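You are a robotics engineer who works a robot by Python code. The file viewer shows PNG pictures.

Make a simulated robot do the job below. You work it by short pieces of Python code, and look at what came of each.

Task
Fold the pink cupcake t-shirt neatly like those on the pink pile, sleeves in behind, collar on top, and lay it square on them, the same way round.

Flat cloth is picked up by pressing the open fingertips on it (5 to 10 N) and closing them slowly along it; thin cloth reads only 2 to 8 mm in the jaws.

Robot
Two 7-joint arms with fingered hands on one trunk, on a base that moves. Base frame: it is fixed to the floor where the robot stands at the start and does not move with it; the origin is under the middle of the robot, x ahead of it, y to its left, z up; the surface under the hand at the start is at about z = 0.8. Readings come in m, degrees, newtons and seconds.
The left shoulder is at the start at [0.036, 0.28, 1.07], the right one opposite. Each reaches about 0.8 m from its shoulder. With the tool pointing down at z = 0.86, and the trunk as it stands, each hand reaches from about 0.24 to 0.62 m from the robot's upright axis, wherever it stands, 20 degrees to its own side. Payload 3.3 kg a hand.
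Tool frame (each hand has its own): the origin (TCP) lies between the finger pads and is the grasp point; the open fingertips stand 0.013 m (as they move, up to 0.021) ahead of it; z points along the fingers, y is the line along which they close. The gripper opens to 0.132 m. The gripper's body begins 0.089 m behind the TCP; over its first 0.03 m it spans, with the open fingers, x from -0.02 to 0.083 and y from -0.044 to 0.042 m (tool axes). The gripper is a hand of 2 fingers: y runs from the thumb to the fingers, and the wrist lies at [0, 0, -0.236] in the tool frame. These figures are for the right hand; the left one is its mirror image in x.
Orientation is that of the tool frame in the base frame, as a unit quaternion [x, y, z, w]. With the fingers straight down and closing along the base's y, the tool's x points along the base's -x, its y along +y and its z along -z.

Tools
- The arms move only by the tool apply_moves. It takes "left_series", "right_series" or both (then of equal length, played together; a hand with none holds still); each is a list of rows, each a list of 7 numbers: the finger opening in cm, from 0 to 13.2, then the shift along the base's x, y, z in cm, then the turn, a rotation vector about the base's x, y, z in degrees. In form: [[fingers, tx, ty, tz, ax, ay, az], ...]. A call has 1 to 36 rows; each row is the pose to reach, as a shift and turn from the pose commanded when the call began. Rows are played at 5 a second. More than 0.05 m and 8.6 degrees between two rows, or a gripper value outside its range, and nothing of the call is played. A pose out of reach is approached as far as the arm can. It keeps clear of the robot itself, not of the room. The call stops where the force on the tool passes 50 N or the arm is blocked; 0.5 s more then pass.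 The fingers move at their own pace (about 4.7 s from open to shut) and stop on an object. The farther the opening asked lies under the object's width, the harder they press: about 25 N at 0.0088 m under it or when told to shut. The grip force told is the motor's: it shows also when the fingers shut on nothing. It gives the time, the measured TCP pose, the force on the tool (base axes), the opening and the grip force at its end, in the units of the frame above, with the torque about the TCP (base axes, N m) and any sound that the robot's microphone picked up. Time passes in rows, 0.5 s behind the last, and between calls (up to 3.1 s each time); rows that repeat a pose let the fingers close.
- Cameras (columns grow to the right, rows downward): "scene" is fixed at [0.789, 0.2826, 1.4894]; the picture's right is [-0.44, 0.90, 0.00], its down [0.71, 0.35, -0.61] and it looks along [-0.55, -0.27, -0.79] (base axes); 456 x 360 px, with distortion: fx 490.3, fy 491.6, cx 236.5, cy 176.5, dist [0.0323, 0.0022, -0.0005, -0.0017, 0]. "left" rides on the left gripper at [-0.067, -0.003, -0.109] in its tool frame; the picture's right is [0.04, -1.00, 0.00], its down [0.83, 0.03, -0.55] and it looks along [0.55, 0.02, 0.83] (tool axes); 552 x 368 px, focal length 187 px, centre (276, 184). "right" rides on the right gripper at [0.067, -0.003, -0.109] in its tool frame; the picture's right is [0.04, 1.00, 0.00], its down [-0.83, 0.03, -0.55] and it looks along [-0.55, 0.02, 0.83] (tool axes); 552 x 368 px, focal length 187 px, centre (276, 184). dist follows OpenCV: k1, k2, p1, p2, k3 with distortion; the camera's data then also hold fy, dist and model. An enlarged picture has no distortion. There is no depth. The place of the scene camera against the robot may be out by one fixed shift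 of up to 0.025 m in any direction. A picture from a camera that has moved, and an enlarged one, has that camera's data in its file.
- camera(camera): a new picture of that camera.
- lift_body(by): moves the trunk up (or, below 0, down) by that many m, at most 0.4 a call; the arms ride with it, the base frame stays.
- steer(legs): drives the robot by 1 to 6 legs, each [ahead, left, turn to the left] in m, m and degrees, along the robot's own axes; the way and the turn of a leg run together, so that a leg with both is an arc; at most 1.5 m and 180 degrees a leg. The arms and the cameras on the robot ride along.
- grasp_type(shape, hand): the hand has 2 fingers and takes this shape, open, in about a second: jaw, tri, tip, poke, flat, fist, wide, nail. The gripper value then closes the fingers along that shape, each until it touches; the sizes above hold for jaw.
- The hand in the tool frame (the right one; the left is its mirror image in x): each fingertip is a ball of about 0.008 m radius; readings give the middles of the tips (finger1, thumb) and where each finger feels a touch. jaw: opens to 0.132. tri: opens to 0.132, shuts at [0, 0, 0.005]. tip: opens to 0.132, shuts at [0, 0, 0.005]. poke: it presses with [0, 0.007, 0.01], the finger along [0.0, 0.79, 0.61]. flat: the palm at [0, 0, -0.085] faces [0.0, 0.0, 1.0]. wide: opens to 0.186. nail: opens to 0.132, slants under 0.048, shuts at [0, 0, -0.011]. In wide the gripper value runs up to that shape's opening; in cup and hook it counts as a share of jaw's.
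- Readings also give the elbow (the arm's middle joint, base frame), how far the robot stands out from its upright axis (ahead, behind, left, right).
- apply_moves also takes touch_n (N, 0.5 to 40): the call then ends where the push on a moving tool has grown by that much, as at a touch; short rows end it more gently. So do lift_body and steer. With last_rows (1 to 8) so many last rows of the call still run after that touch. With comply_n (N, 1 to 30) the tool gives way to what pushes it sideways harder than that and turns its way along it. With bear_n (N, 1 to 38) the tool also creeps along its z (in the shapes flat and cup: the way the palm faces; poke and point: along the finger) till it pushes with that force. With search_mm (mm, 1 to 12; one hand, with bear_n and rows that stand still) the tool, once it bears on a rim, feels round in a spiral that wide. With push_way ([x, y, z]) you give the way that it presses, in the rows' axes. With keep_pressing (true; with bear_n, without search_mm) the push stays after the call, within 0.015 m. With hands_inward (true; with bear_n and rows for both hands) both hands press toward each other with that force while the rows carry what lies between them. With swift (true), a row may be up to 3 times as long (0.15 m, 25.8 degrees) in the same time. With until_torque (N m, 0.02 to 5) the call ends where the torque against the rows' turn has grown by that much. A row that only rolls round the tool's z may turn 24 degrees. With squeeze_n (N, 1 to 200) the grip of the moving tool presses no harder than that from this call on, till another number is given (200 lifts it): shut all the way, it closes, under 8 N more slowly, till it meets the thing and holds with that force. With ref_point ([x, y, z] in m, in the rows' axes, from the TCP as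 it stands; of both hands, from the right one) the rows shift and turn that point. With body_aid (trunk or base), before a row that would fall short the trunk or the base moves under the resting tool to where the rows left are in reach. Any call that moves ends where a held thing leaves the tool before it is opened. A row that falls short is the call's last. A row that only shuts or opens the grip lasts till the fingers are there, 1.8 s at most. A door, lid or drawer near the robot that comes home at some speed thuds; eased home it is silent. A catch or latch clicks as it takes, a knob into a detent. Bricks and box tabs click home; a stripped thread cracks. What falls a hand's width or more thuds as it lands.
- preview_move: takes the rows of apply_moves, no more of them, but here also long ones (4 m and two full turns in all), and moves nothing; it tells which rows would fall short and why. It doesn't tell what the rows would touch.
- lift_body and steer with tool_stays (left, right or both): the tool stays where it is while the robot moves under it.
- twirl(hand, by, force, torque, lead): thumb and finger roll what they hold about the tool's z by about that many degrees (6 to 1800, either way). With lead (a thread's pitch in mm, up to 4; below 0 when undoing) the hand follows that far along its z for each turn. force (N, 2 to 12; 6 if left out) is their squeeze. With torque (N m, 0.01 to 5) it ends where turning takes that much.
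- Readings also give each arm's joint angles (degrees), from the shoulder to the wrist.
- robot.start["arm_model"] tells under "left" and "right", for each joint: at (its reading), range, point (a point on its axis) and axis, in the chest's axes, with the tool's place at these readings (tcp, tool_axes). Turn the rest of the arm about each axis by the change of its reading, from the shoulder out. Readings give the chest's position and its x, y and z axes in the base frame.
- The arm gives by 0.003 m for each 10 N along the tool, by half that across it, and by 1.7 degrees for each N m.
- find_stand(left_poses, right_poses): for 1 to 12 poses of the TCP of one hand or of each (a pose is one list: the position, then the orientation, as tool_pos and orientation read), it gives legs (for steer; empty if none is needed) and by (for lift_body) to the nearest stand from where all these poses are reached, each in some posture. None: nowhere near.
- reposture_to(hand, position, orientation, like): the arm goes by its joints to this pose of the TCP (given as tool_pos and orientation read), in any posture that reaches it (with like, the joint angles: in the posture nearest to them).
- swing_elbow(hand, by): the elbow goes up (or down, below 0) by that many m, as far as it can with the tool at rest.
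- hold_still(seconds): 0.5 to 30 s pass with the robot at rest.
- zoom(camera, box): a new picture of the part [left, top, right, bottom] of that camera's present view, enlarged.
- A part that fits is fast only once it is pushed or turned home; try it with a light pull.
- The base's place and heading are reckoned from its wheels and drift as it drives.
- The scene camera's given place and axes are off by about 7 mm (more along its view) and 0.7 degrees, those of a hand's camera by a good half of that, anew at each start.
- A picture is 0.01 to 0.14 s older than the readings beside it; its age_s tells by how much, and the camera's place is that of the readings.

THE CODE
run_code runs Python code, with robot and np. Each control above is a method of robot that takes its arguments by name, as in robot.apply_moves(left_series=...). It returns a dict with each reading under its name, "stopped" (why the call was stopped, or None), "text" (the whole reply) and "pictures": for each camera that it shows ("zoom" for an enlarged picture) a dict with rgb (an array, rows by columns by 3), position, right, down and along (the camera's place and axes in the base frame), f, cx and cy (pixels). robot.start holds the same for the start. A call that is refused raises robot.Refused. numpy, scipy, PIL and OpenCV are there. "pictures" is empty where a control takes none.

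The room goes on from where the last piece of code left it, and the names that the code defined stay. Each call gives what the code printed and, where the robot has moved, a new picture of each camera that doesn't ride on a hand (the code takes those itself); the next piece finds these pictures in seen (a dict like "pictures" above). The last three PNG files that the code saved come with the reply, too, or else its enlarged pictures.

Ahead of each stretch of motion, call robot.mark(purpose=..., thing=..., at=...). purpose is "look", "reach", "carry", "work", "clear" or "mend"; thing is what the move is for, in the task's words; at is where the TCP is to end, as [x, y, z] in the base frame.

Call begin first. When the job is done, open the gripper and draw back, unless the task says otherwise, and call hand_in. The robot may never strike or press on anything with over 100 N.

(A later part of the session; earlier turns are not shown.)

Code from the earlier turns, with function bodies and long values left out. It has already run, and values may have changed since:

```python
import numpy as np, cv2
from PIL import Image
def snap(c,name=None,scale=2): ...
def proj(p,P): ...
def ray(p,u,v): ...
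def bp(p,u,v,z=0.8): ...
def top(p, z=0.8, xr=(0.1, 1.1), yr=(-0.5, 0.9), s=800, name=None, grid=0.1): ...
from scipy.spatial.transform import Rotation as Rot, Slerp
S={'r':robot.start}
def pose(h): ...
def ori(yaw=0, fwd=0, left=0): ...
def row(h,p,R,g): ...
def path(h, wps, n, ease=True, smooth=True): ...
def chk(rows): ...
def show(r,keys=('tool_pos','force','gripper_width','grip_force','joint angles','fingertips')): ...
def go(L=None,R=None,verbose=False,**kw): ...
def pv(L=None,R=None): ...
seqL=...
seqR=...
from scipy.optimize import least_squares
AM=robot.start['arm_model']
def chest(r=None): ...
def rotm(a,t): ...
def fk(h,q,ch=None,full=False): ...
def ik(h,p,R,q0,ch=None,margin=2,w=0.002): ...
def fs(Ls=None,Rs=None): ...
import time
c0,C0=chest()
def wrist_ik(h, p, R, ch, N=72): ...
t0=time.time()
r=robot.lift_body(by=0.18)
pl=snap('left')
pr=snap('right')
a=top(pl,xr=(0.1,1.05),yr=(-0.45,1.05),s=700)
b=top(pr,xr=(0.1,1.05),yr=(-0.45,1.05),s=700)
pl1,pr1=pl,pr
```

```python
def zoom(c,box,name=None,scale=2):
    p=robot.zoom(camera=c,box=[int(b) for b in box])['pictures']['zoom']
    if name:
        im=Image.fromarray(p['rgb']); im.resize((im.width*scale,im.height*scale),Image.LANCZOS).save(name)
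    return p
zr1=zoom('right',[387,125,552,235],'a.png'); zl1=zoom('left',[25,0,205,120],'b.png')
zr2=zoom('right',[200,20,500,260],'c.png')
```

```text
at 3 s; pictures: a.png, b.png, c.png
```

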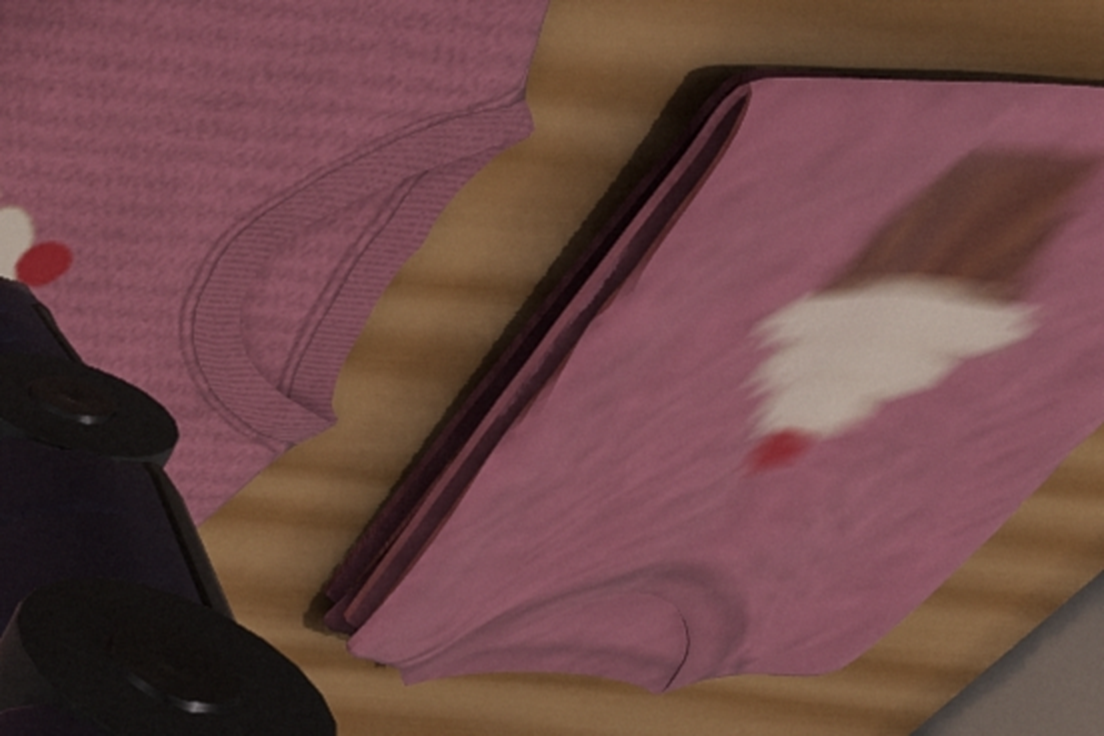

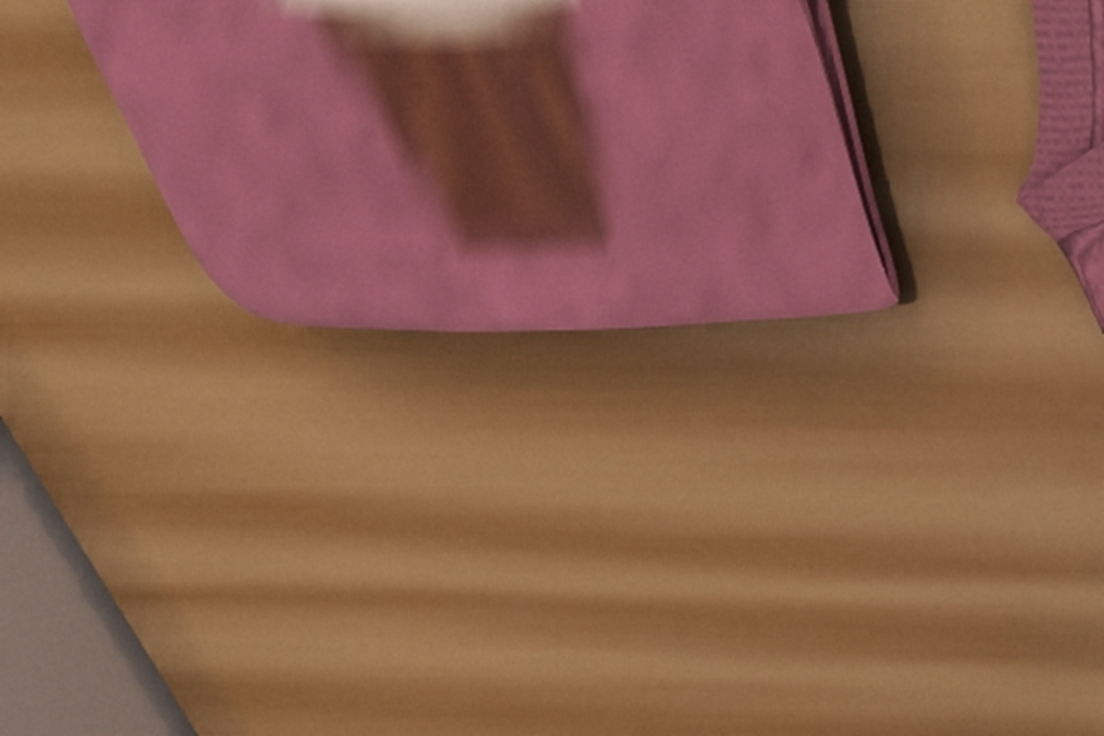

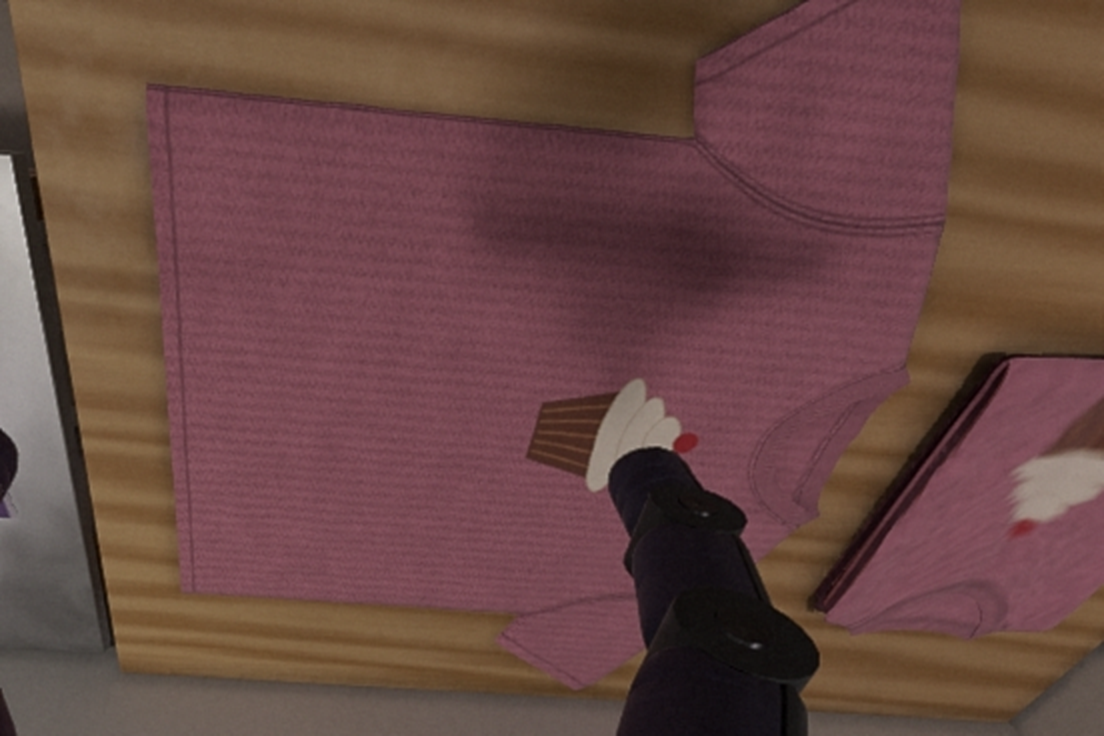

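```python
def tri(*obs):
    A=np.zeros((3,3));b=np.zeros(3)
    for p,u,v in obs:
        d=ray(p,u,v); M=np.eye(3)-np.outer(d,d); A+=M; b+=M@p['position']
    X=np.linalg.solve(A,b)
    e=[np.linalg.norm(np.cross(X-p['position'],ray(p,u,v))) for p,u,v in obs]
    return X.round(4),np.round(e,4)
h2=lambda p,u,v:(p,u/2,v/2)
print('neck',tri(h2(zl1,1018,200),h2(zr1,533,130)))
print('neck seam',tri(h2(zl1,1058,240),h2(zr1,526,92)))
print('cup base',tri(h2(zl1,605,250),h2(zr1,978,148)))
print('pile corner',tri(h2(zl1,896,297),h2(zr1,750,82)))
print('hem near',tri(h2(pl1,884,211),h2(zr2,147,85)))
print('armpit',tri(h2(pl1,606,212),h2(zr2,695,138)))
print('sleeve in',tri(h2(pl1,612,245),h2(zr2,695,62)))
print('shoulder',tri(h2(pl1,447,183),h2(zr2,944,222)))
for n,(u,v) in dict(hemN=(147,85),hemF=(182,592),armN=(695,138),armF=(520,614),shN=(944,222),neckN=(906,365),neckF=(790,533),cherry=(685,442),cupN=(542,402),cupF=(527,456),slF=(577,689),slFi=(498,637)).items(): print(n,bp(zr2,u/2,v/2,0.803).round(3))
for z in(0.825,0.835):
  for n,(u,v) in dict(nr=(750,82),fr=(350,645),fl=(845,668),neckR=(408,684),neckL=(665,692),cherry=(778,451),l=(1104,420)).items(): print(z,n,bp(zr1,u/2,v/2,z).round(3))
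  for n,(u,v) in dict(nr=(896,297),nm=(500,331),nl=(240,305),l=(70,0),r=(800,0),cb=(535,250)).items(): print(z,'L',n,bp(zl1,u/2,v/2,z).round(3))
```

```text
neck (array([0.5071, 0.4352, 0.8181]), array([0.0007, 0.0007]))
neck seam (array([0.4929, 0.4241, 0.816 ]), array([0.0022, 0.0022]))
cup base (array([0.4958, 0.584 , 0.8502]), array([0.0004, 0.0004]))
pile corner (array([0.4764, 0.4833, 0.8418]), array([0.0014, 0.0014]))
hem near (array([ 0.3101, -0.2482,  0.8079]), array([0.0011, 0.0011]))
armpit (array([0.3275, 0.1604, 0.8166]), array([0.002, 0.002]))
sleeve in (array([0.2799, 0.1478, 0.8075]), array([0.0002, 0.0002]))
shoulder (array([0.3755, 0.3829, 0.8165]), array([0.0018, 0.0018]))
hemN [ 0.309 -0.249  0.803]
hemF [ 0.811 -0.272  0.803]
armN [0.326 0.168 0.803]
armF [0.831 0.148 0.803]
shN [0.375 0.397 0.803]
neckN [0.496 0.439 0.803]
neckF [0.693 0.425 0.803]
cherry [0.584 0.262 0.803]
cupN [0.547 0.105 0.803]
cupF [0.607 0.104 0.803]
slF [0.971 0.26  0.803]
slFi [0.873 0.129 0.803]
0.825 nr [0.48  0.505 0.825]
0.825 fr [0.801 0.507 0.825]
0.825 fl [0.807 0.793 0.825]
0.825 neckR [0.83  0.556 0.825]
0.825 neckL [0.83  0.705 0.825]
0.825 cherry [0.662 0.649 0.825]
0.825 l [0.638 0.794 0.825]
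0.825 L nr [0.479 0.49  0.825]
0.825 L nm [0.475 0.656 0.825]
0.825 L nl [0.488 0.756 0.825]
0.825 L l [0.578 0.758 0.825]
0.825 L r [0.566 0.495 0.825]
0.825 L cb [0.5   0.628 0.825]
0.835 nr [0.477 0.492 0.835]
0.835 fr [0.792 0.495 0.835]
0.835 fl [0.798 0.775 0.835]
0.835 neckR [0.82  0.542 0.835]
0.835 neckL [0.82  0.689 0.835]
0.835 cherry [0.656 0.634 0.835]
0.835 l [0.632 0.776 0.835]
0.835 L nr [0.478 0.486 0.835]
0.835 L nm [0.474 0.648 0.835]
0.835 L nl [0.487 0.747 0.835]
0.835 L l [0.575 0.749 0.835]
0.835 L r [0.564 0.49  0.835]
0.835 L cb [0.499 0.621 0.835]
at 3 s; pictures: none, as the robot has not moved
```

```python
zs=zoom('scene',[200,0,400,158],'a.png'); zl2=zoom('left',[260,135,410,235],'b.png'); zl3=zoom('left',[160,135,340,330],'c.png')
print(zs['rgb'].shape)
```

```text
(360, 456, 3)
at 3 s; pictures: a.png, b.png, c.png
```

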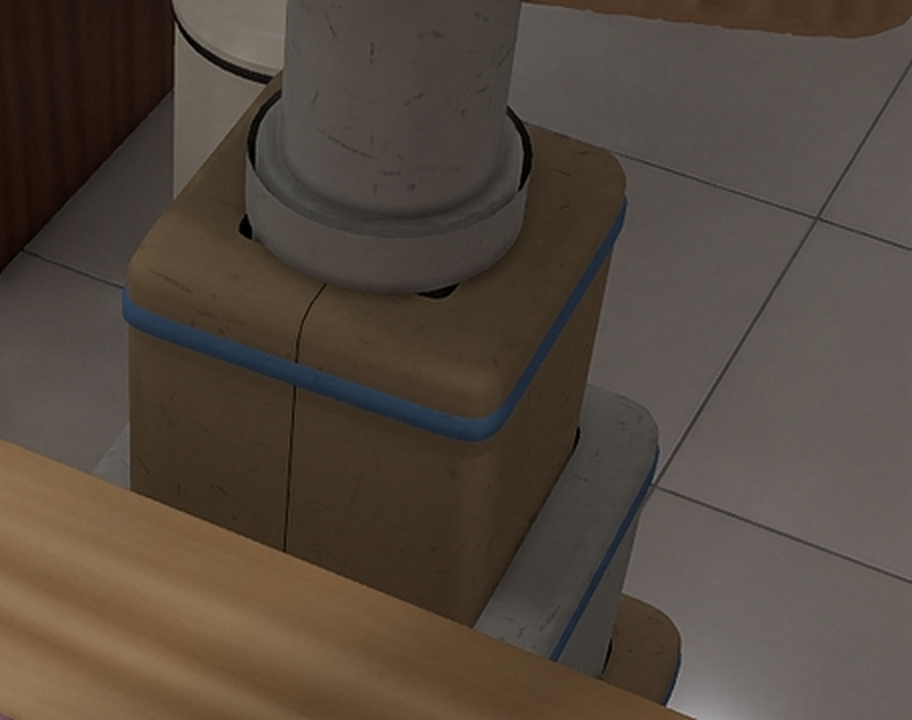

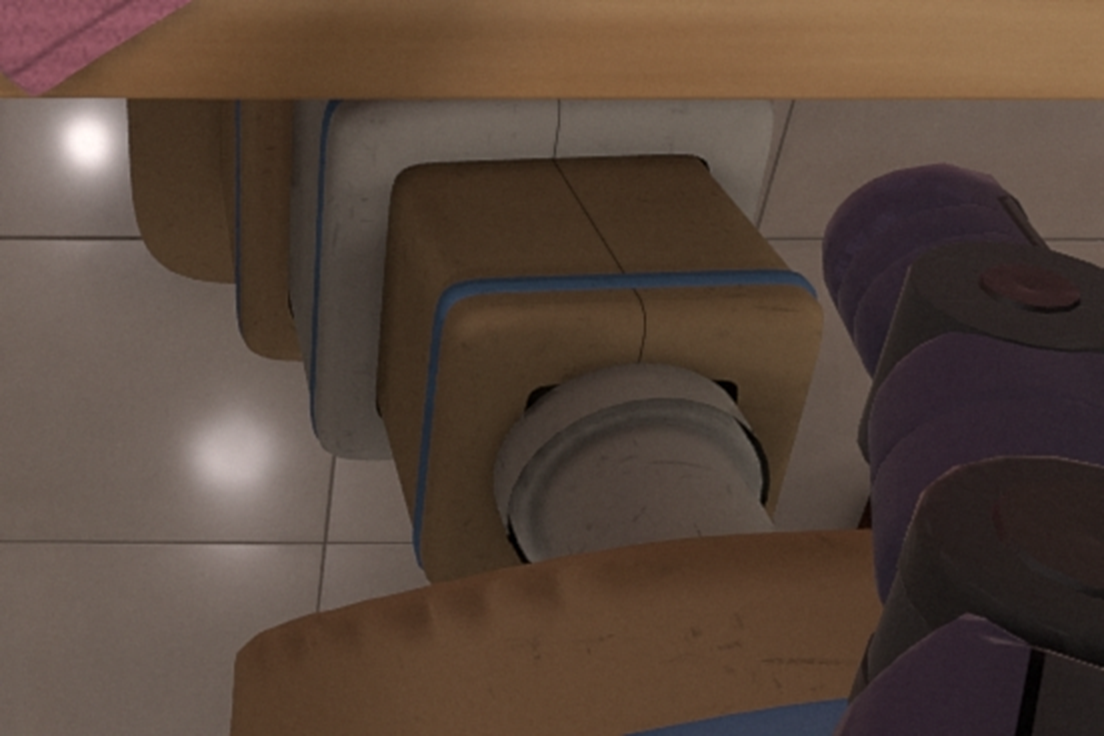

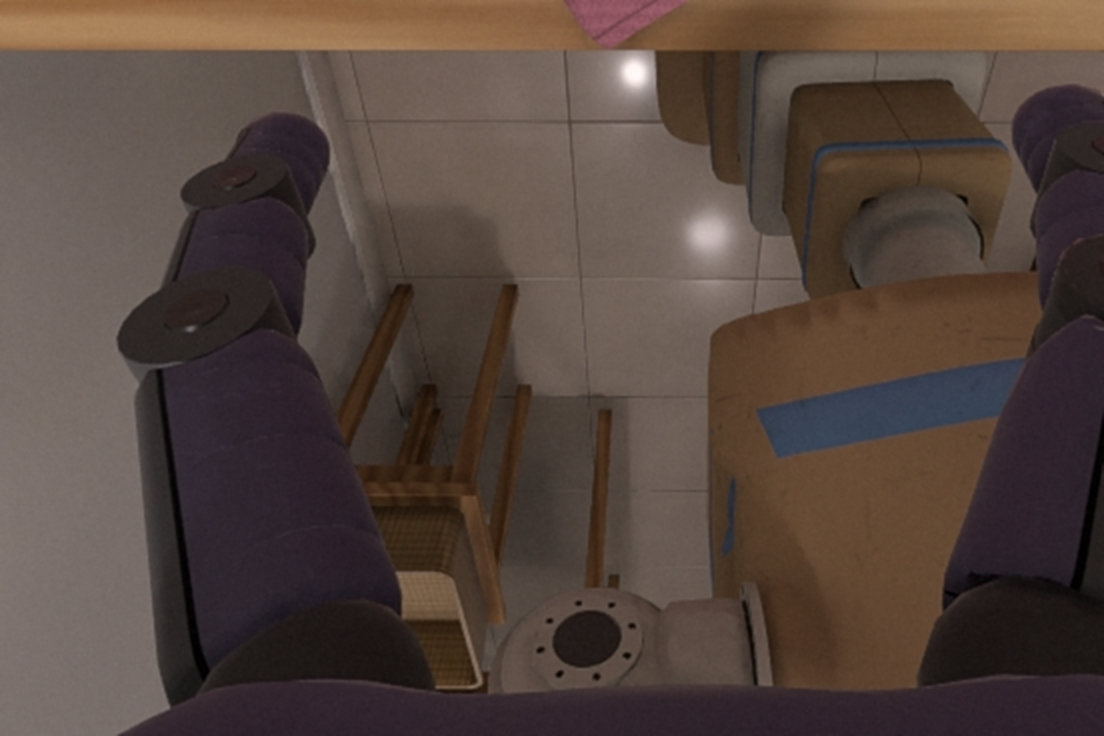

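```python
print('col front stripe',tri(h2(zs,296,373),h2(zl2,630,281)))
print('col FL corner',tri(h2(zs,487,432),h2(zl2,448,293)))
print('stool legs',bp(zl3,403/2,287/2,0),bp(zl3,510/2,287/2,0),bp(zl3,524/2,387/2,0),bp(zl3,604/2,412/2,0))
print('wall foot',bp(zl3,335/2,60/2,0),bp(zl3,385/2,280/2,0))
print('base',bp(zl3,657/2,60/2,0.1),bp(zl3,690/2,140/2,0.1))
print('table corners',bp(pl1,147/2,295/2,0.8),bp(pl1,899/2,296/2,0.8))
```

```text
col front stripe (array([0.1168, 0.012 , 0.8471]), array([0.0018, 0.0018]))
col FL corner (array([0.1149, 0.0963, 0.848 ]), array([0.0002, 0.0002]))
stool legs [-0.74675598  0.92656907  0.        ] [-0.75897953  0.64983056  0.        ] [-1.13612024  0.66683935  0.        ] [-1.2539415   0.44541503  0.        ]
wall foot [-0.1187328   0.92312848  0.        ] [-0.72133062  0.9672848   0.        ]
base [-0.10675945  0.24429022  0.1       ] [-0.28852363  0.18226805  0.1       ]
table corners [0.22954402 0.92281869 0.8       ] [ 0.17193825 -0.33843497  0.8       ]
at 3 s; pictures: none, as the robot has not moved
```

```python
def seqs(off,xF=0.27,tl=35):
    o=np.array(off)
    def one(y,xp,xf):
        return [([xp,y,0.95],ori(90)),([xp,y,0.81],ori(90)),([xp+0.01,y,1.0],ori(90,5)),([xf+0.29,y,1.08],ori(90,15)),([xf+0.15,y,0.95],ori(90,25)),([xf,y,0.825],ori(90,tl)),([xf-0.02,y,0.87],ori(90,tl-10)),
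          ([xf+0.28,y,0.88],ori(90)),([xf+0.28,y,0.81],ori(90)),([xf+0.15,y,0.97],ori(90)),([xf+0.02,y,1.08],ori(90)),([xf+0.15,y,0.95],ori(90)),([xf+0.28,y,0.825],ori(90,0))]
    return [(np.array(p)-o,r) for p,r in one(0.385,0.452,xF+0.01)],[(np.array(p)-o,r) for p,r in one(-0.232,0.421,xF-0.01)]
for off in ([0,0,0],[0.02,0.08,0]):
    a,b=seqs(off)
    pv(L=[row('left',p,r,4) for p,r in a]); pv(R=[row('right',p,r,4) for p,r in b])
```

```text
left hand would fall short: row 8, 9, 10, 13 (row 8: joint 3 at its end (1 is at the shoulder); short by 0.021 m and 2.0 degrees; the last pose is in reach with the trunk moved by -0.05 m; with body_aid the robot looks for a place from which the rows are in reach)
left fingertips at the last pose, as now bent (base frame): [[0.484, 0.384, 0.822], [0.633, 0.384, 0.821]]
right hand would fall short: row 6, 7, 9, 13 (row 6: joint 3, 5 at its end (1 is at the shoulder); short by 0.054 m and 3.0 degrees; another posture of the arm reaches the last pose; with body_aid the robot looks for a place from which the rows are in reach)
right fingertips at the last pose, as now bent (base frame): [[0.463, -0.233, 0.821], [0.611, -0.233, 0.821]]
left hand would fall short: row 6, 7, 8, 9, 10, 13 (row 6: the arm can't take that pose from this posture; short by 0.043 m and 2.0 degrees; another posture of the arm reaches the last pose; with body_aid the robot looks for a place from which the rows are in reach)
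left fingertips at the last pose, as now bent (base frame): [[0.464, 0.304, 0.822], [0.613, 0.304, 0.821]]
right hand would fall short: row 6, 7, 8 (row 6: joint 4 at its end (1 is at the shoulder); short by 0.055 m and 3.0 degrees; another posture of the arm reaches the last pose; with body_aid the robot looks for a place from which the rows are in reach)
right fingertips at the last pose, as now bent (base frame): [[0.443, -0.313, 0.821], [0.591, -0.313, 0.821]]
at 3 s; pictures: scene
```

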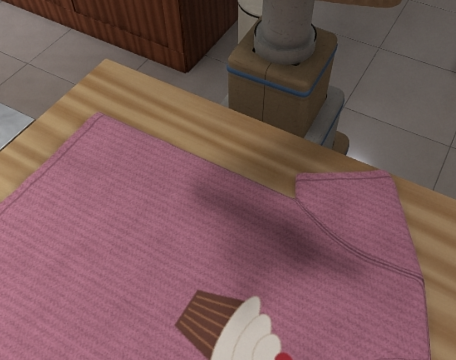

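```python
rng=np.random.default_rng(0)
def fam(h,p,R,ch=None,n=30):
    lo,hi=np.array(AM[h]['range']).T; out=[]
    for i in range(n):
        q,e,er=ik(h,np.array(p),R,lo+(hi-lo)*rng.random(7),ch,margin=1,w=0.0002)
        if e<0.001 and er<0.5: out.append(q)
    out.sort(key=lambda q:q[2]); 
    res=[]
    for q in out:
        if all(np.abs(q-r).max()>12 for r in res): res.append(q)
    return res
for nm,p,R in [('pinch',[0.42,-0.31,0.81],ori(90)),('apex',[0.56,-0.31,1.08],ori(90,15)),('end',[0.29,-0.31,0.825],ori(90,35)),('end20',[0.29,-0.31,0.825],ori(90,20)),('apex2',[0.30,-0.31,1.08],ori(90,0))]:
    print(nm)
    for q in fam('right',p,R): print('  ',q.round(0),fk('right',q,full=True)[2][3].round(2))
```

```text
pinch
   [  98.   24. -146.   84.  -38.   12.  -28.] [ 0.3  -0.38  1.26]
   [  85.   33. -114.   78.  -62.    0.  -43.] [ 0.28 -0.42  1.21]
   [ 70.  35. -85.  73. -78. -14. -54.] [ 0.26 -0.42  1.16]
   [  27.   10.  -20.   80.   55. -112.  141.] [ 0.18 -0.32  1.01]
   [  23.    5.   -4.   86.   19. -108.  164.] [ 0.16 -0.3   0.99]
   [  23.   -2.   13.   86.  -22. -108. -171.] [ 0.16 -0.28  0.99]
   [  28.   -6.   26.   81.  -50. -111. -153.] [ 0.18 -0.26  1.  ]
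   [ 96. -17. 141.  83.  41.  11.  22.] [ 0.31 -0.21  1.26]
apex
   [ 125.   18. -142.   67.  -53.   34.  -38.] [ 0.27 -0.35  1.39]
   [ 116.   22. -116.   56.  -76.   20.  -55.] [ 0.28 -0.36  1.36]
   [111. -15. 104.  51.  83.  12.  54.] [ 0.3  -0.23  1.34]
   [127.  -9. 146.  69.  45.  37.  26.] [ 0.27 -0.25  1.4 ]
end
   [  48.   64. -123.  135.   44.  -64. -117.] [ 0.12 -0.53  1.14]
   [  35.   67. -107.  135.   38.  -64. -119.] [ 0.1  -0.54  1.13]
   [  -2.   64.  -60.  135.   22.  -64. -123.] [ 0.03 -0.53  1.1 ]
   [ -13.   60.  -45.  135.   16.  -63. -125.] [ 0.   -0.52  1.09]
   [ -23.   52.  -29.  135.    7.  -63. -128.] [-0.03 -0.5   1.07]
   [ -31.   32.   -6.  135.  -15.  -63. -135.] [-0.09 -0.43  1.02]
end20
   [  89.   51. -134.  132.  -44.  -49.  -24.] [ 0.22 -0.49  1.22]
   [  73.   57. -112.  132.  -57.  -50.  -27.] [ 0.19 -0.51  1.19]
   [ 41.  58. -69. 132. -77. -51. -30.] [ 0.15 -0.51  1.12]
   [ -2.  35. -43. 131.  83. -97. 150.] [ 0.03 -0.43  1.  ]
   [-17.  10.  -9. 132.  36. -94. 157.] [-0.04 -0.33  0.97]
   [-14. -18.  22. 133. -15. -94. 167.] [-0.02 -0.2   0.97]
   [ 95. -22. 145. 132.  46. -49.  -7.] [ 0.3  -0.19  1.25]
apex2
   [ 156.   37. -146.  130.  -54.   32.  -12.] [ 0.15 -0.44  1.46]
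   [ 134.   49. -111.  129.  -83.   29.  -14.] [ 0.18 -0.48  1.39]
   [-22. 146.  30. 130. -49.  32. -11.] [ 0.14 -0.43  1.47]
   [-33. 136.  49. 129. -68.  31. -13.] [ 0.16 -0.47  1.43]
   [-45. 131.  66. 129. -81.  29. -14.] [ 0.18 -0.48  1.39]
at 3 s; pictures: none, as the robot has not moved
```

```python
def dense(h,seq,per=2):
    p,r=pose(h); out=[]
    for P,R in seq:
        sl=Slerp([0,1],Rot.concatenate([r,R]))
        for t in np.arange(1,per+1)/per: out.append(row(h,p+(P-p)*t,sl(t),4))
        p,r=P,R
    return out
def seqs(off,xF=0.27,tl=35):
    o=np.array(off)
    def one(y,xp,xf):
        return [([xp,y,0.95],ori(90)),([xp,y,0.81],ori(90)),([xp+0.01,y,1.0],ori(90,5)),([xf+0.29,y,1.08],ori(90,tl)),([xf+0.15,y,0.95],ori(90,tl)),([xf,y,0.825],ori(90,tl)),([xf-0.005,y,0.87],ori(90,tl-5)),
          ([xf+0.28,y,0.88],ori(90)),([xf+0.28,y,0.81],ori(90)),([xf+0.15,y,0.97],ori(90)),([xf+0.02,y,1.08],ori(90)),([xf+0.15,y,0.95],ori(90)),([xf+0.28,y,0.825],ori(90,0))]
    return [(np.array(p)-o,r) for p,r in one(0.385,0.452,xF+0.005)],[(np.array(p)-o,r) for p,r in one(-0.232,0.421,xF-0.005)]
for off,xF,tl in (([0.02,0.08,0],0.265,15),([0.02,0.08,0],0.265,22),([0.02,0.08,0],0.29,25)):
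    a,b=seqs(off,xF,tl); print(off,xF,tl)
    pv(L=dense('left',a)); pv(R=dense('right',b))
```

```text
[0.02, 0.08, 0] 0.265 15
left hand would fall short: row 18 (row 18: joint 3 at its end (1 is at the shoulder); short by 0.012 m and 0.0 degrees; another posture of the arm reaches the last pose; with body_aid the robot looks for a place from which the rows are in reach)
left fingertips at the last pose, as now bent (base frame): [[0.454, 0.304, 0.822], [0.603, 0.304, 0.821]]
right hand would fall short: row 14 (row 14: joint 4 at its end (1 is at the shoulder); short by 0.01 m and 1.0 degrees; another posture of the arm reaches the last pose; with body_aid the robot looks for a place from which the rows are in reach)
right fingertips at the last pose, as now bent (base frame): [[0.443, -0.313, 0.821], [0.591, -0.313, 0.821]]
[0.02, 0.08, 0] 0.265 22
left hand would fall short: row 14, 18 (row 14: joint 3, 4 at its end (1 is at the shoulder); short by 0.022 m and 2.0 degrees; another posture of the arm reaches the last pose; with body_aid the robot looks for a place from which the rows are in reach)
left fingertips at the last pose, as now bent (base frame): [[0.454, 0.304, 0.822], [0.603, 0.304, 0.821]]
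right hand would fall short: row 13, 14 (row 13: joint 4 at its end (1 is at the shoulder); short by 0.006 m and 1.0 degrees; another posture of the arm reaches the last pose; with body_aid the robot looks for a place from which the rows are in reach)
right fingertips at the last pose, as now bent (base frame): [[0.443, -0.313, 0.821], [0.591, -0.313, 0.821]]
[0.02, 0.08, 0] 0.29 25
left hand would fall short: row 16, 17, 18, 26 (row 16: joint 3 at its end (1 is at the shoulder); short by 0.012 m and 1.0 degrees; another posture of the arm reaches the last pose; with body_aid the robot looks for a place from which the rows are in reach)
left fingertips at the last pose, as now bent (base frame): [[0.479, 0.304, 0.822], [0.628, 0.304, 0.821]]
right hand would fall short: row 14, 16, 17, 18, 26 (row 14: joint 3, 4 at its end (1 is at the shoulder); short by 0.011 m and 1.0 degrees; another posture of the arm reaches the last pose; with body_aid the robot looks for a place from which the rows are in reach)
right fingertips at the last pose, as now bent (base frame): [[0.468, -0.313, 0.821], [0.616, -0.313, 0.821]]
at 3 s; pictures: scene
```

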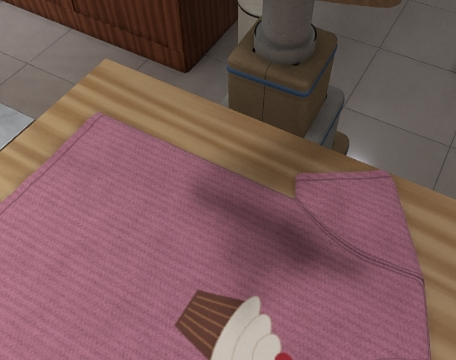

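```python
robot.mark(purpose='reach',thing='pink cupcake t-shirt, near fold line at shoulder and hem',at=[0.452,0.385,0.86])
r=robot.steer(legs=[[0,0.08,0]]); S['r']=r; show(r); print(r['robot x, y, heading'],r['chest position'])
pl2=snap('left'); pr2=snap('right')
L=path('left',[(1,[0.452,0.385,0.90],ori(87.2),4.5)],16)
R=path('right',[(1,[0.421,-0.232,0.90],ori(87.2),4.5)],16)
print(chk(L),chk(R)); t=pv(L,R)
if 'every row is in reach' in t['text'] and 'short' not in t['text']:
    r=go(L,R)
    pl=snap('left'); pr=snap('right')
```

```text
t 4.1 stopped None
left {'tool_pos': [0.3714, 0.3175, 1.2848], 'force': [0.1, 0.3, -0.2], 'gripper_width': 0.1319, 'grip_force': 0.1, 'joint angles': [159.9, 2.7, -146.2, 74.4, -84.0, 75.8, -142.8], 'fingertips': [[0.0, 0.0742, 0.0052], [-0.0001, -0.0751, 0.0052]]} z-axis [ 0.01 -0.   -1.  ]
right {'tool_pos': [0.3942, -0.032, 1.2188], 'force': [-0.1, 0.2, 0.2], 'gripper_width': 0.1319, 'grip_force': 0.1, 'joint angles': [144.5, -4.5, -123.2, 67.9, -83.9, 62.2, 58.9], 'fingertips': [[0.0001, 0.0742, 0.0049], [0.0002, -0.074, 0.0053]]} z-axis [ 0. -0. -1.]
[0.0018, 0.0781, 0.3] [0.0073, 0.0817, 1.2504]
(np.float64(3.05), np.float64(6.67)) (np.float64(2.89), np.float64(6.67))
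every row is in reach
left fingertips at the last pose, as now bent (base frame): [[0.376, 0.386, 0.896], [0.525, 0.379, 0.896]]
right fingertips at the last pose, as now bent (base frame): [[0.345, -0.231, 0.896], [0.493, -0.238, 0.895]]
t 8.5 stopped None
left {'tool_pos': [0.4503, 0.3826, 0.9014], 'force': [0.0, -0.4, 0.0], 'gripper_width': 0.0454, 'grip_force': 0.0, 'joint angles': [102.3, 29.4, -124.2, 81.5, -63.0, 14.0, -40.6], 'fingertips': [[0.0004, 0.03, 0.0052], [-0.0002, -0.0303, 0.004]]} z-axis [-0. -0. -1.]
right {'tool_pos': [0.4193, -0.2341, 0.9007], 'force': [-0.3, 0.0, 0.2], 'gripper_width': 0.044, 'grip_force': 0.0, 'joint angles': [104.7, 35.3, -125.6, 92.9, -61.8, 10.0, -30.4], 'fingertips': [[-0.0002, 0.0299, 0.0052], [0.0001, -0.0309, 0.0048]]} z-axis [-0.  0. -1.]
at 8 s; pictures: scene, left.png, right.png
```

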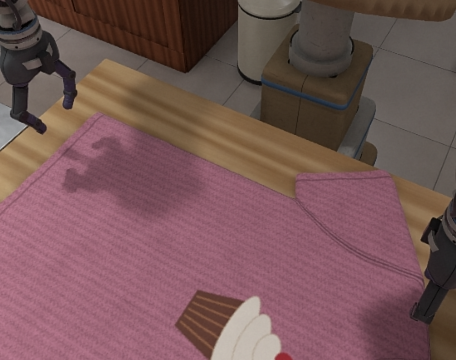

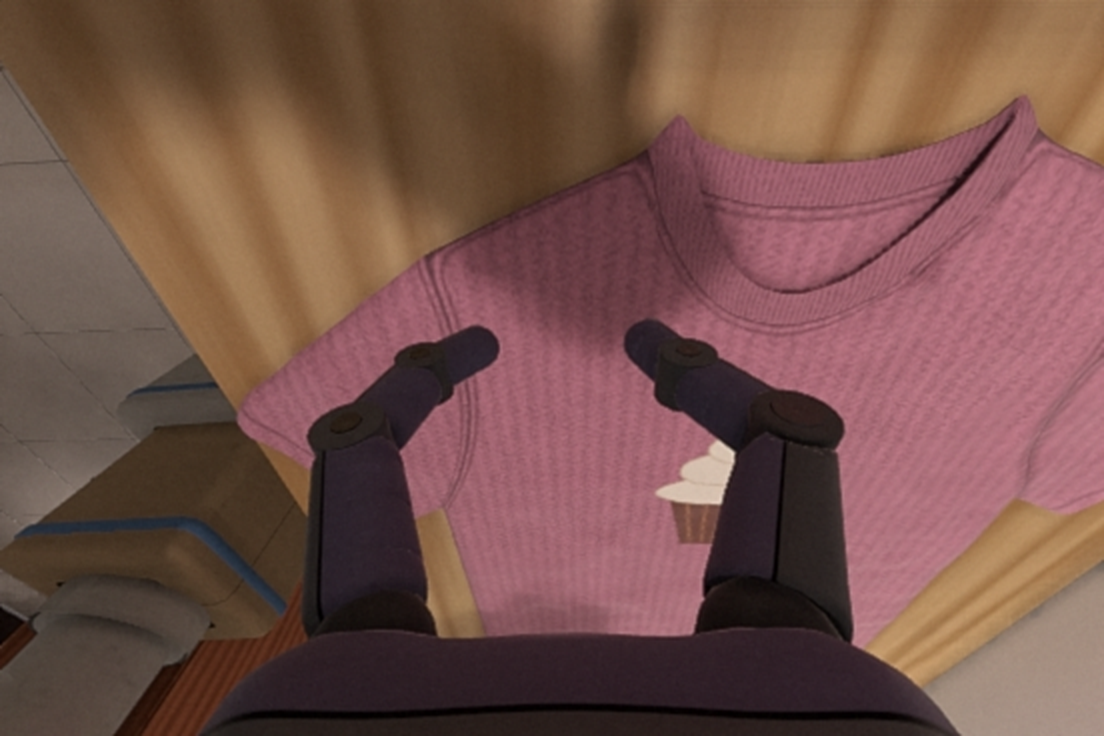

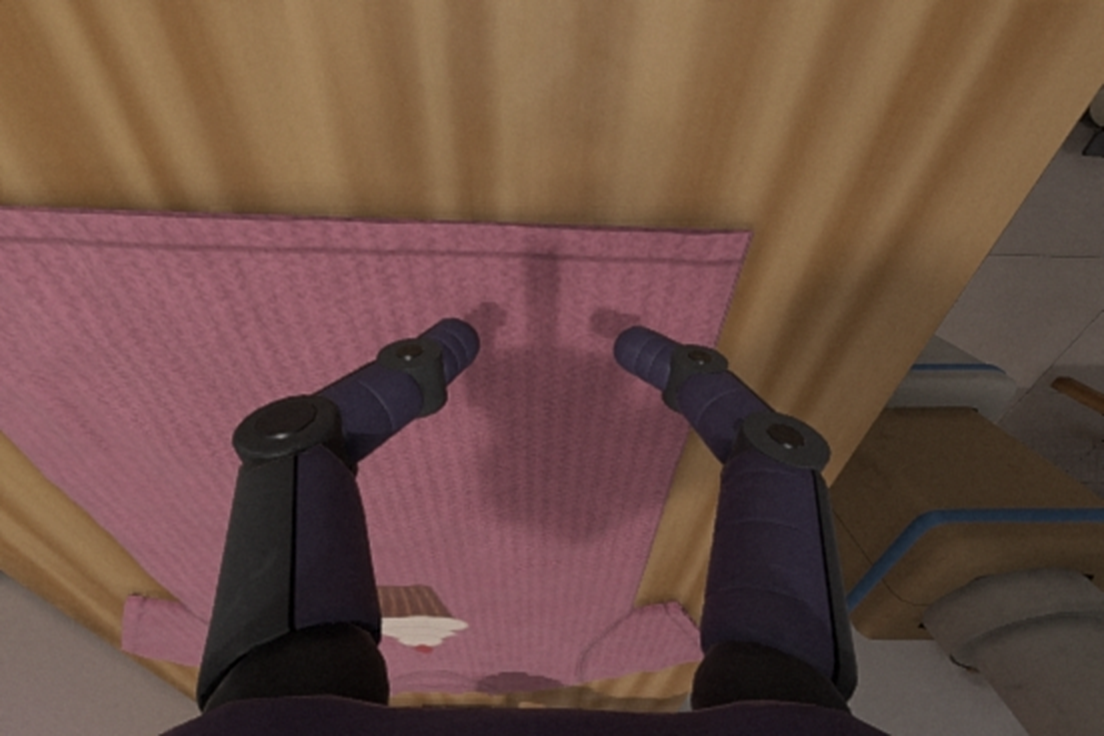

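```python
pl3,pr3=pl,pr
def marks(im,pts,xr,yr,s):
    for p in pts: cv2.drawMarker(im,(int((yr[1]-p[1])*s),int((xr[1]-p[0])*s)),(0,255,0),cv2.MARKER_CROSS,10,1)
    return im
xr=(0.15,0.85); s=1200
a=marks(top(pl,0.805,xr,(0.1,0.55),s,grid=0.05),[(0.422,0.386),(0.482,0.384)],xr,(0.1,0.55),s); b=marks(top(pr,0.805,xr,(-0.35,0.1),s,grid=0.05),[(0.391,-0.231),(0.451,-0.233)],xr,(-0.35,0.1),s)
Image.fromarray(np.hstack([a,b])).save('a.png')
print('hem near',tri(h2(pl1,884,211),h2(zr2,147,85),h2(pr3,752,232)), tri(h2(zr2,147,85),h2(pr3,752,232)))
print('neck tip',tri(h2(zl1,1018,200),h2(pl3,680,114)),tri(h2(zr1,533,130),h2(pl3,680,114)))
print('shoulder',tri(h2(pl1,447,183),h2(pl3,428,254)))
for n,(u,v) in dict(neckN=(680,114),neckF=(1024,95),seamN=(648,149),seamF=(1040,130),sh=(428,254),tip=(237,420),arm=(442,509),armF=(1018,499)).items(): print(n,bp(pl3,u/2,v/2,0.805).round(3))
print(bp(pr3,376,116,0.803),bp(pr3,0,104,0.803))
```

```text
hem near (array([ 0.3105, -0.2495,  0.8046]), array([0.0013, 0.0018, 0.0015])) (array([ 0.3094, -0.249 ,  0.8006]), array([0.0009, 0.0009]))
neck tip (array([0.5138, 0.4452, 0.793 ]), array([0.0031, 0.0031])) (array([0.5113, 0.4467, 0.8079]), array([0.0012, 0.0012]))
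shoulder (array([0.3746, 0.39  , 0.7857]), array([0.0006, 0.0006]))
neckN [0.513 0.447 0.805]
neckF [0.664 0.44  0.805]
seamN [0.5   0.434 0.805]
seamF [0.679 0.425 0.805]
sh [0.382 0.395 0.805]
tip [0.211 0.289 0.805]
arm [0.333 0.174 0.805]
armF [0.827 0.145 0.805]
[ 0.31134424 -0.24909309  0.803     ] [ 0.70086744 -0.26567099  0.803     ]
at 8 s; pictures: a.png
```

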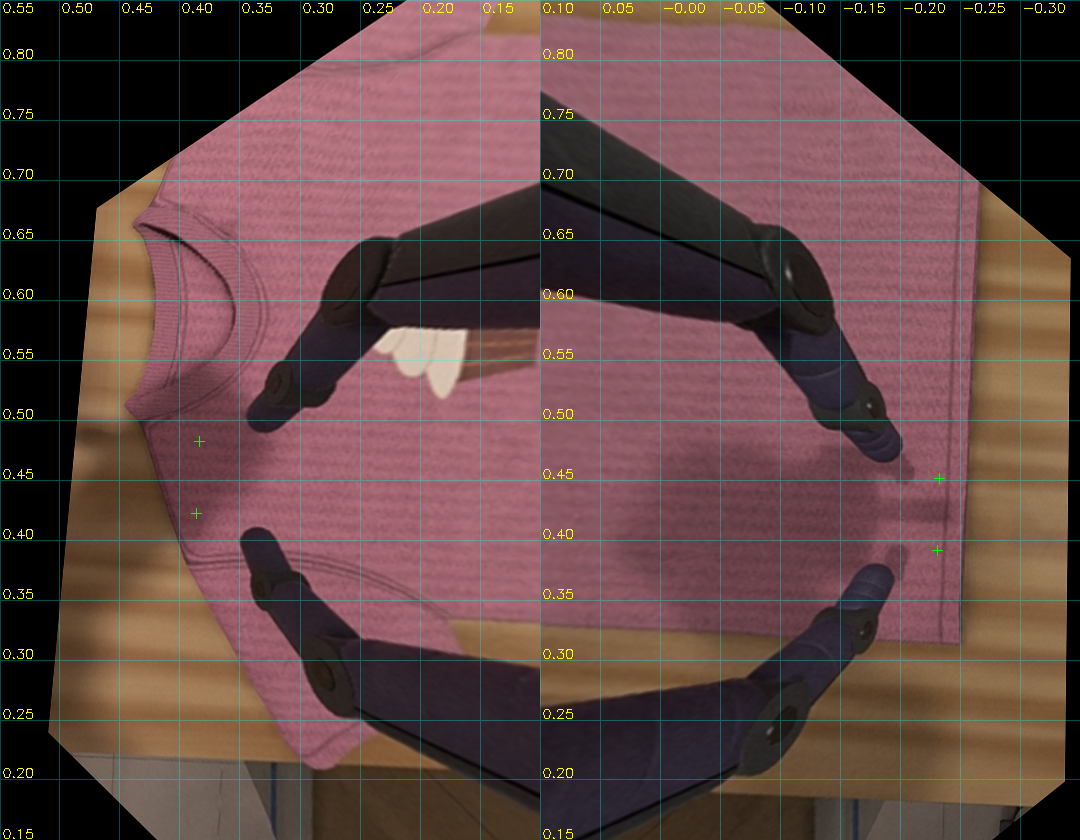

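```python
robot.mark(purpose='reach',thing='pink cupcake t-shirt, near fold line at shoulder and hem',at=[0.451,0.388,0.815])
L=path('left',[(1,[0.451,0.388,0.828],ori(87.2),4.5)],5)
R=path('right',[(1,[0.421,-0.232,0.828],ori(87.2),4.5)],5)
r=go(L,R)
still=lambda g,n:[[g,0,0,0,0,0,0]]*n
r=go(still(4.5,8),still(4.5,8),bear_n=7,verbose=True)
pl=snap('left'); pr=snap('right')
```

```text
t 9.9 stopped None
left {'tool_pos': [0.4513, 0.3882, 0.8283], 'force': [0.2, -0.3, 0.0], 'gripper_width': 0.0454, 'grip_force': 0.1, 'joint angles': [92.1, 27.0, -126.2, 73.4, -55.8, 10.4, -43.7], 'fingertips': [[0.0004, 0.03, 0.0052], [-0.0002, -0.0303, 0.004]]} z-axis [ 0.  0. -1.]
right {'tool_pos': [0.4207, -0.2319, 0.8274], 'force': [0.0, 0.1, 0.3], 'gripper_width': 0.044, 'grip_force': 0.0, 'joint angles': [92.5, 32.4, -124.4, 84.2, -56.9, 4.4, -34.7], 'fingertips': [[-0.0002, 0.0299, 0.0052], [0.0001, -0.0309, 0.0048]]} z-axis [-0.   -0.01 -1.  ]
time_s: 11.8
left_tool_pos: [0.4516, 0.3875, 0.8153]
left_orientation: [-0.689, 0.725, 0.001, 0.001]
left_force: [-0.2, -0.7, 9.1]
left_mean force: [0.13, -0.14, 2.32]
left_ft_torque: [0.02, 0.09, 0.0]
left_gripper_width: 0.0462
left_grip_force: 0.1
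left_shape: jaw
left_fingertips: [[0.0004, 0.03, 0.0052], [-0.0002, -0.0303, 0.004]]
left_joint angles: [90.0, 25.9, -126.5, 70.7, -54.5, 10.5, -44.5]
left_elbow: [0.294, 0.466, 1.231]
right_tool_pos: [0.4208, -0.2325, 0.8164]
right_orientation: [-0.692, 0.722, -0.001, -0.002]
right_force: [-0.7, -0.1, 6.9]
right_mean force: [-0.17, -0.07, 2.25]
right_ft_torque: [0.02, 0.02, -0.01]
right_gripper_width: 0.0448
right_grip_force: 0.1
right_shape: jaw
right_fingertips: [[-0.0007, 0.0311, 0.0048], [0.0001, -0.0309, 0.0048]]
right_joint angles: [90.7, 31.6, -124.7, 82.1, -55.7, 4.2, -35.6]
right_elbow: [0.284, -0.334, 1.235]
left joints allow a turn about the tool's z of: [140.0, -240.0]
right joints allow a turn about the tool's z of: [220.0, -140.0]
trunk travel left (down, up): [-0.532, 0.229]
robot x, y, heading: [0.0018, 0.0779, 0.3]
stands out: [0.52, 0.28, 0.46, 0.49]
chest position: [0.0071, 0.0787, 1.2508]
chest axes: [[0.9999, 0.0017, -0.0164], [-0.0017, 1.0, 0.0002], [0.0164, -0.0002, 0.9999]]
at 12 s; pictures: scene, left.png, right.png
```

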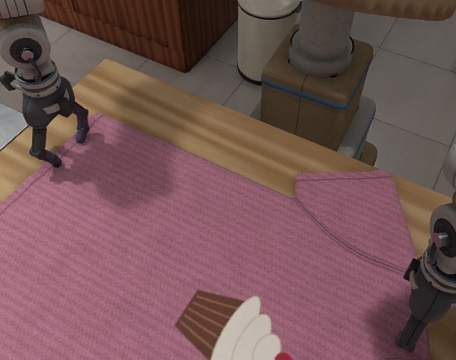

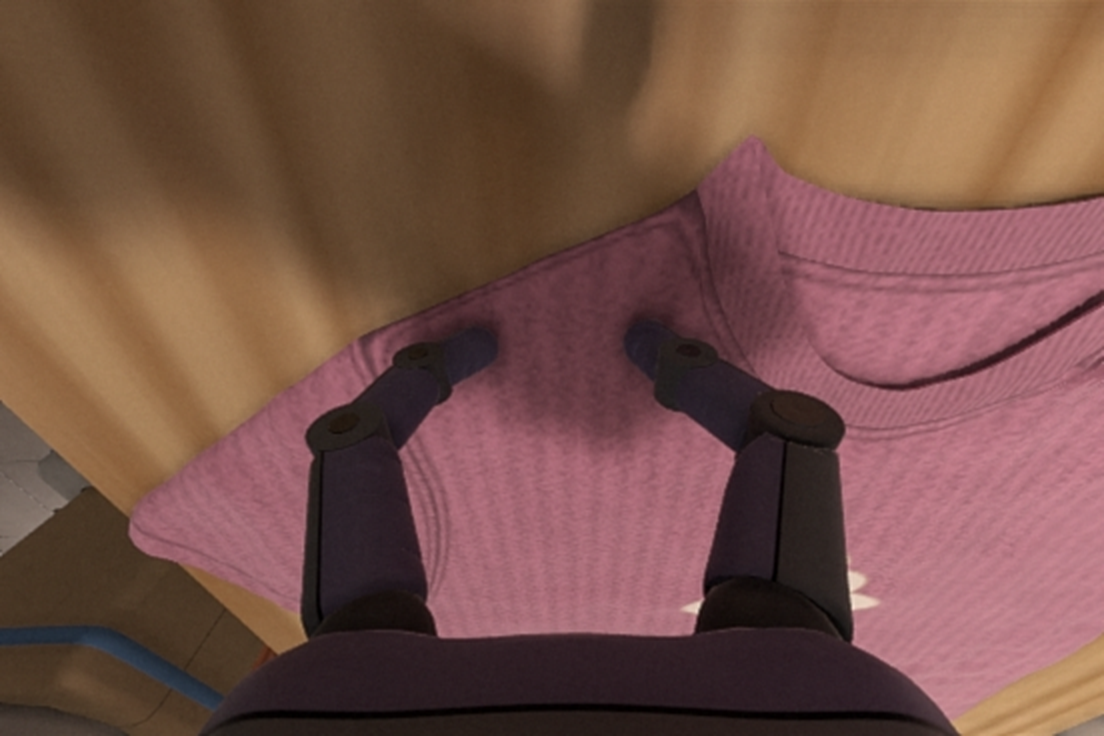

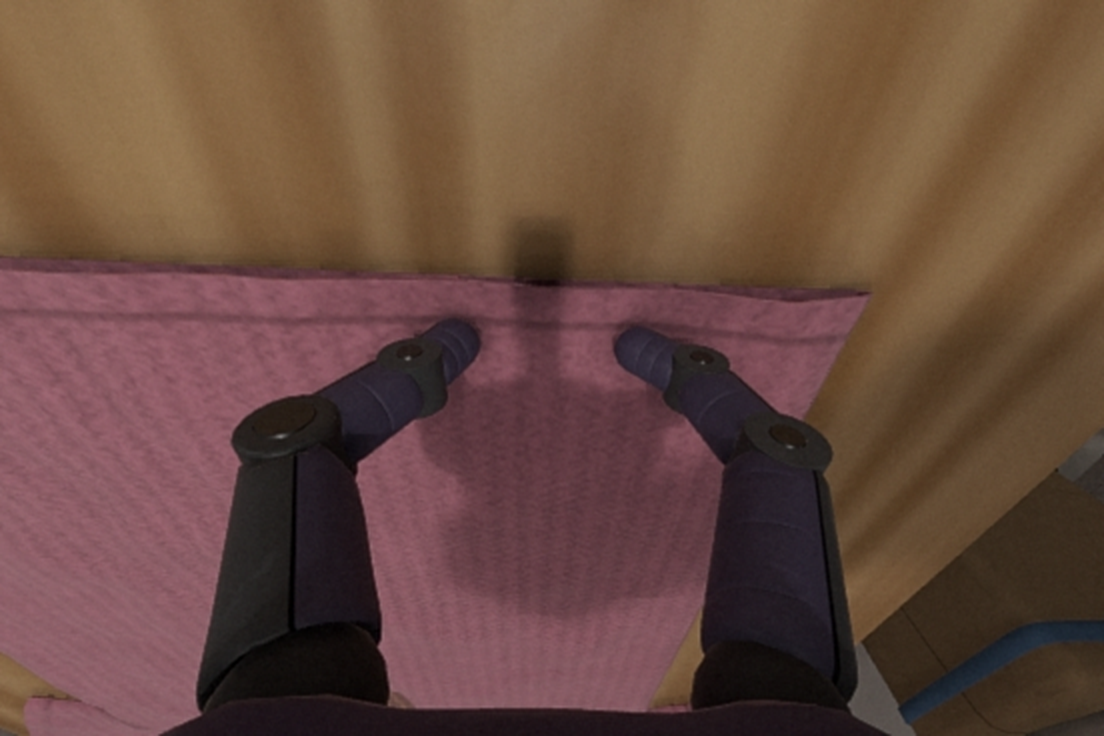

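```python
robot.mark(purpose='work',thing='pinch the pink cupcake t-shirt on its near fold line',at=[0.451,0.388,0.815])
cl=[[g,0,0,0,0,0,0] for g in list(np.linspace(4.1,0,11))+[0,0,0]]
r=go(cl,cl,bear_n=7,verbose=True)
pl=snap('left'); pr=snap('right')
```

```text
time_s: 18.0
left_tool_pos: [0.4522, 0.3875, 0.8132]
left_orientation: [-0.689, 0.725, -0.001, 0.002]
left_force: [1.8, 0.3, 7.0]
left_mean force: [0.67, -0.14, 6.51]
left_ft_torque: [-0.04, -0.02, 0.0]
left_gripper_width: 0.0115
left_grip_force: 24.5
left_shape: jaw
left_fingertips: [[0.0003, 0.0073, 0.0019], [0.0008, -0.0103, 0.0018]]
left_joint angles: [89.7, 26.0, -126.3, 70.9, -54.3, 9.9, -44.4]
left_elbow: [0.294, 0.467, 1.23]
right_tool_pos: [0.4225, -0.2322, 0.8141]
right_orientation: [-0.691, 0.722, -0.002, 0.0]
right_force: [1.5, -0.3, 6.9]
right_mean force: [0.42, 0.08, 6.6]
right_ft_torque: [0.01, -0.06, 0.01]
right_gripper_width: 0.0104
right_grip_force: 24.8
right_shape: jaw
right_fingertips: [[0.0, 0.0077, 0.0022], [-0.0001, -0.0094, 0.0028]]
right_joint angles: [90.4, 31.6, -124.6, 81.9, -55.4, 3.8, -35.7]
right_elbow: [0.284, -0.333, 1.233]
left joints allow a turn about the tool's z of: [140.0, -240.0]
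right joints allow a turn about the tool's z of: [220.0, -140.0]
trunk travel left (down, up): [-0.532, 0.229]
robot x, y, heading: [0.0018, 0.0779, 0.3]
stands out: [0.51, 0.28, 0.46, 0.49]
chest position: [0.0078, 0.0789, 1.2507]
chest axes: [[0.9999, 0.0017, -0.0171], [-0.0017, 1.0, 0.0001], [0.0171, -0.0001, 0.9999]]
at 18 s; pictures: scene, left.png, right.png
```

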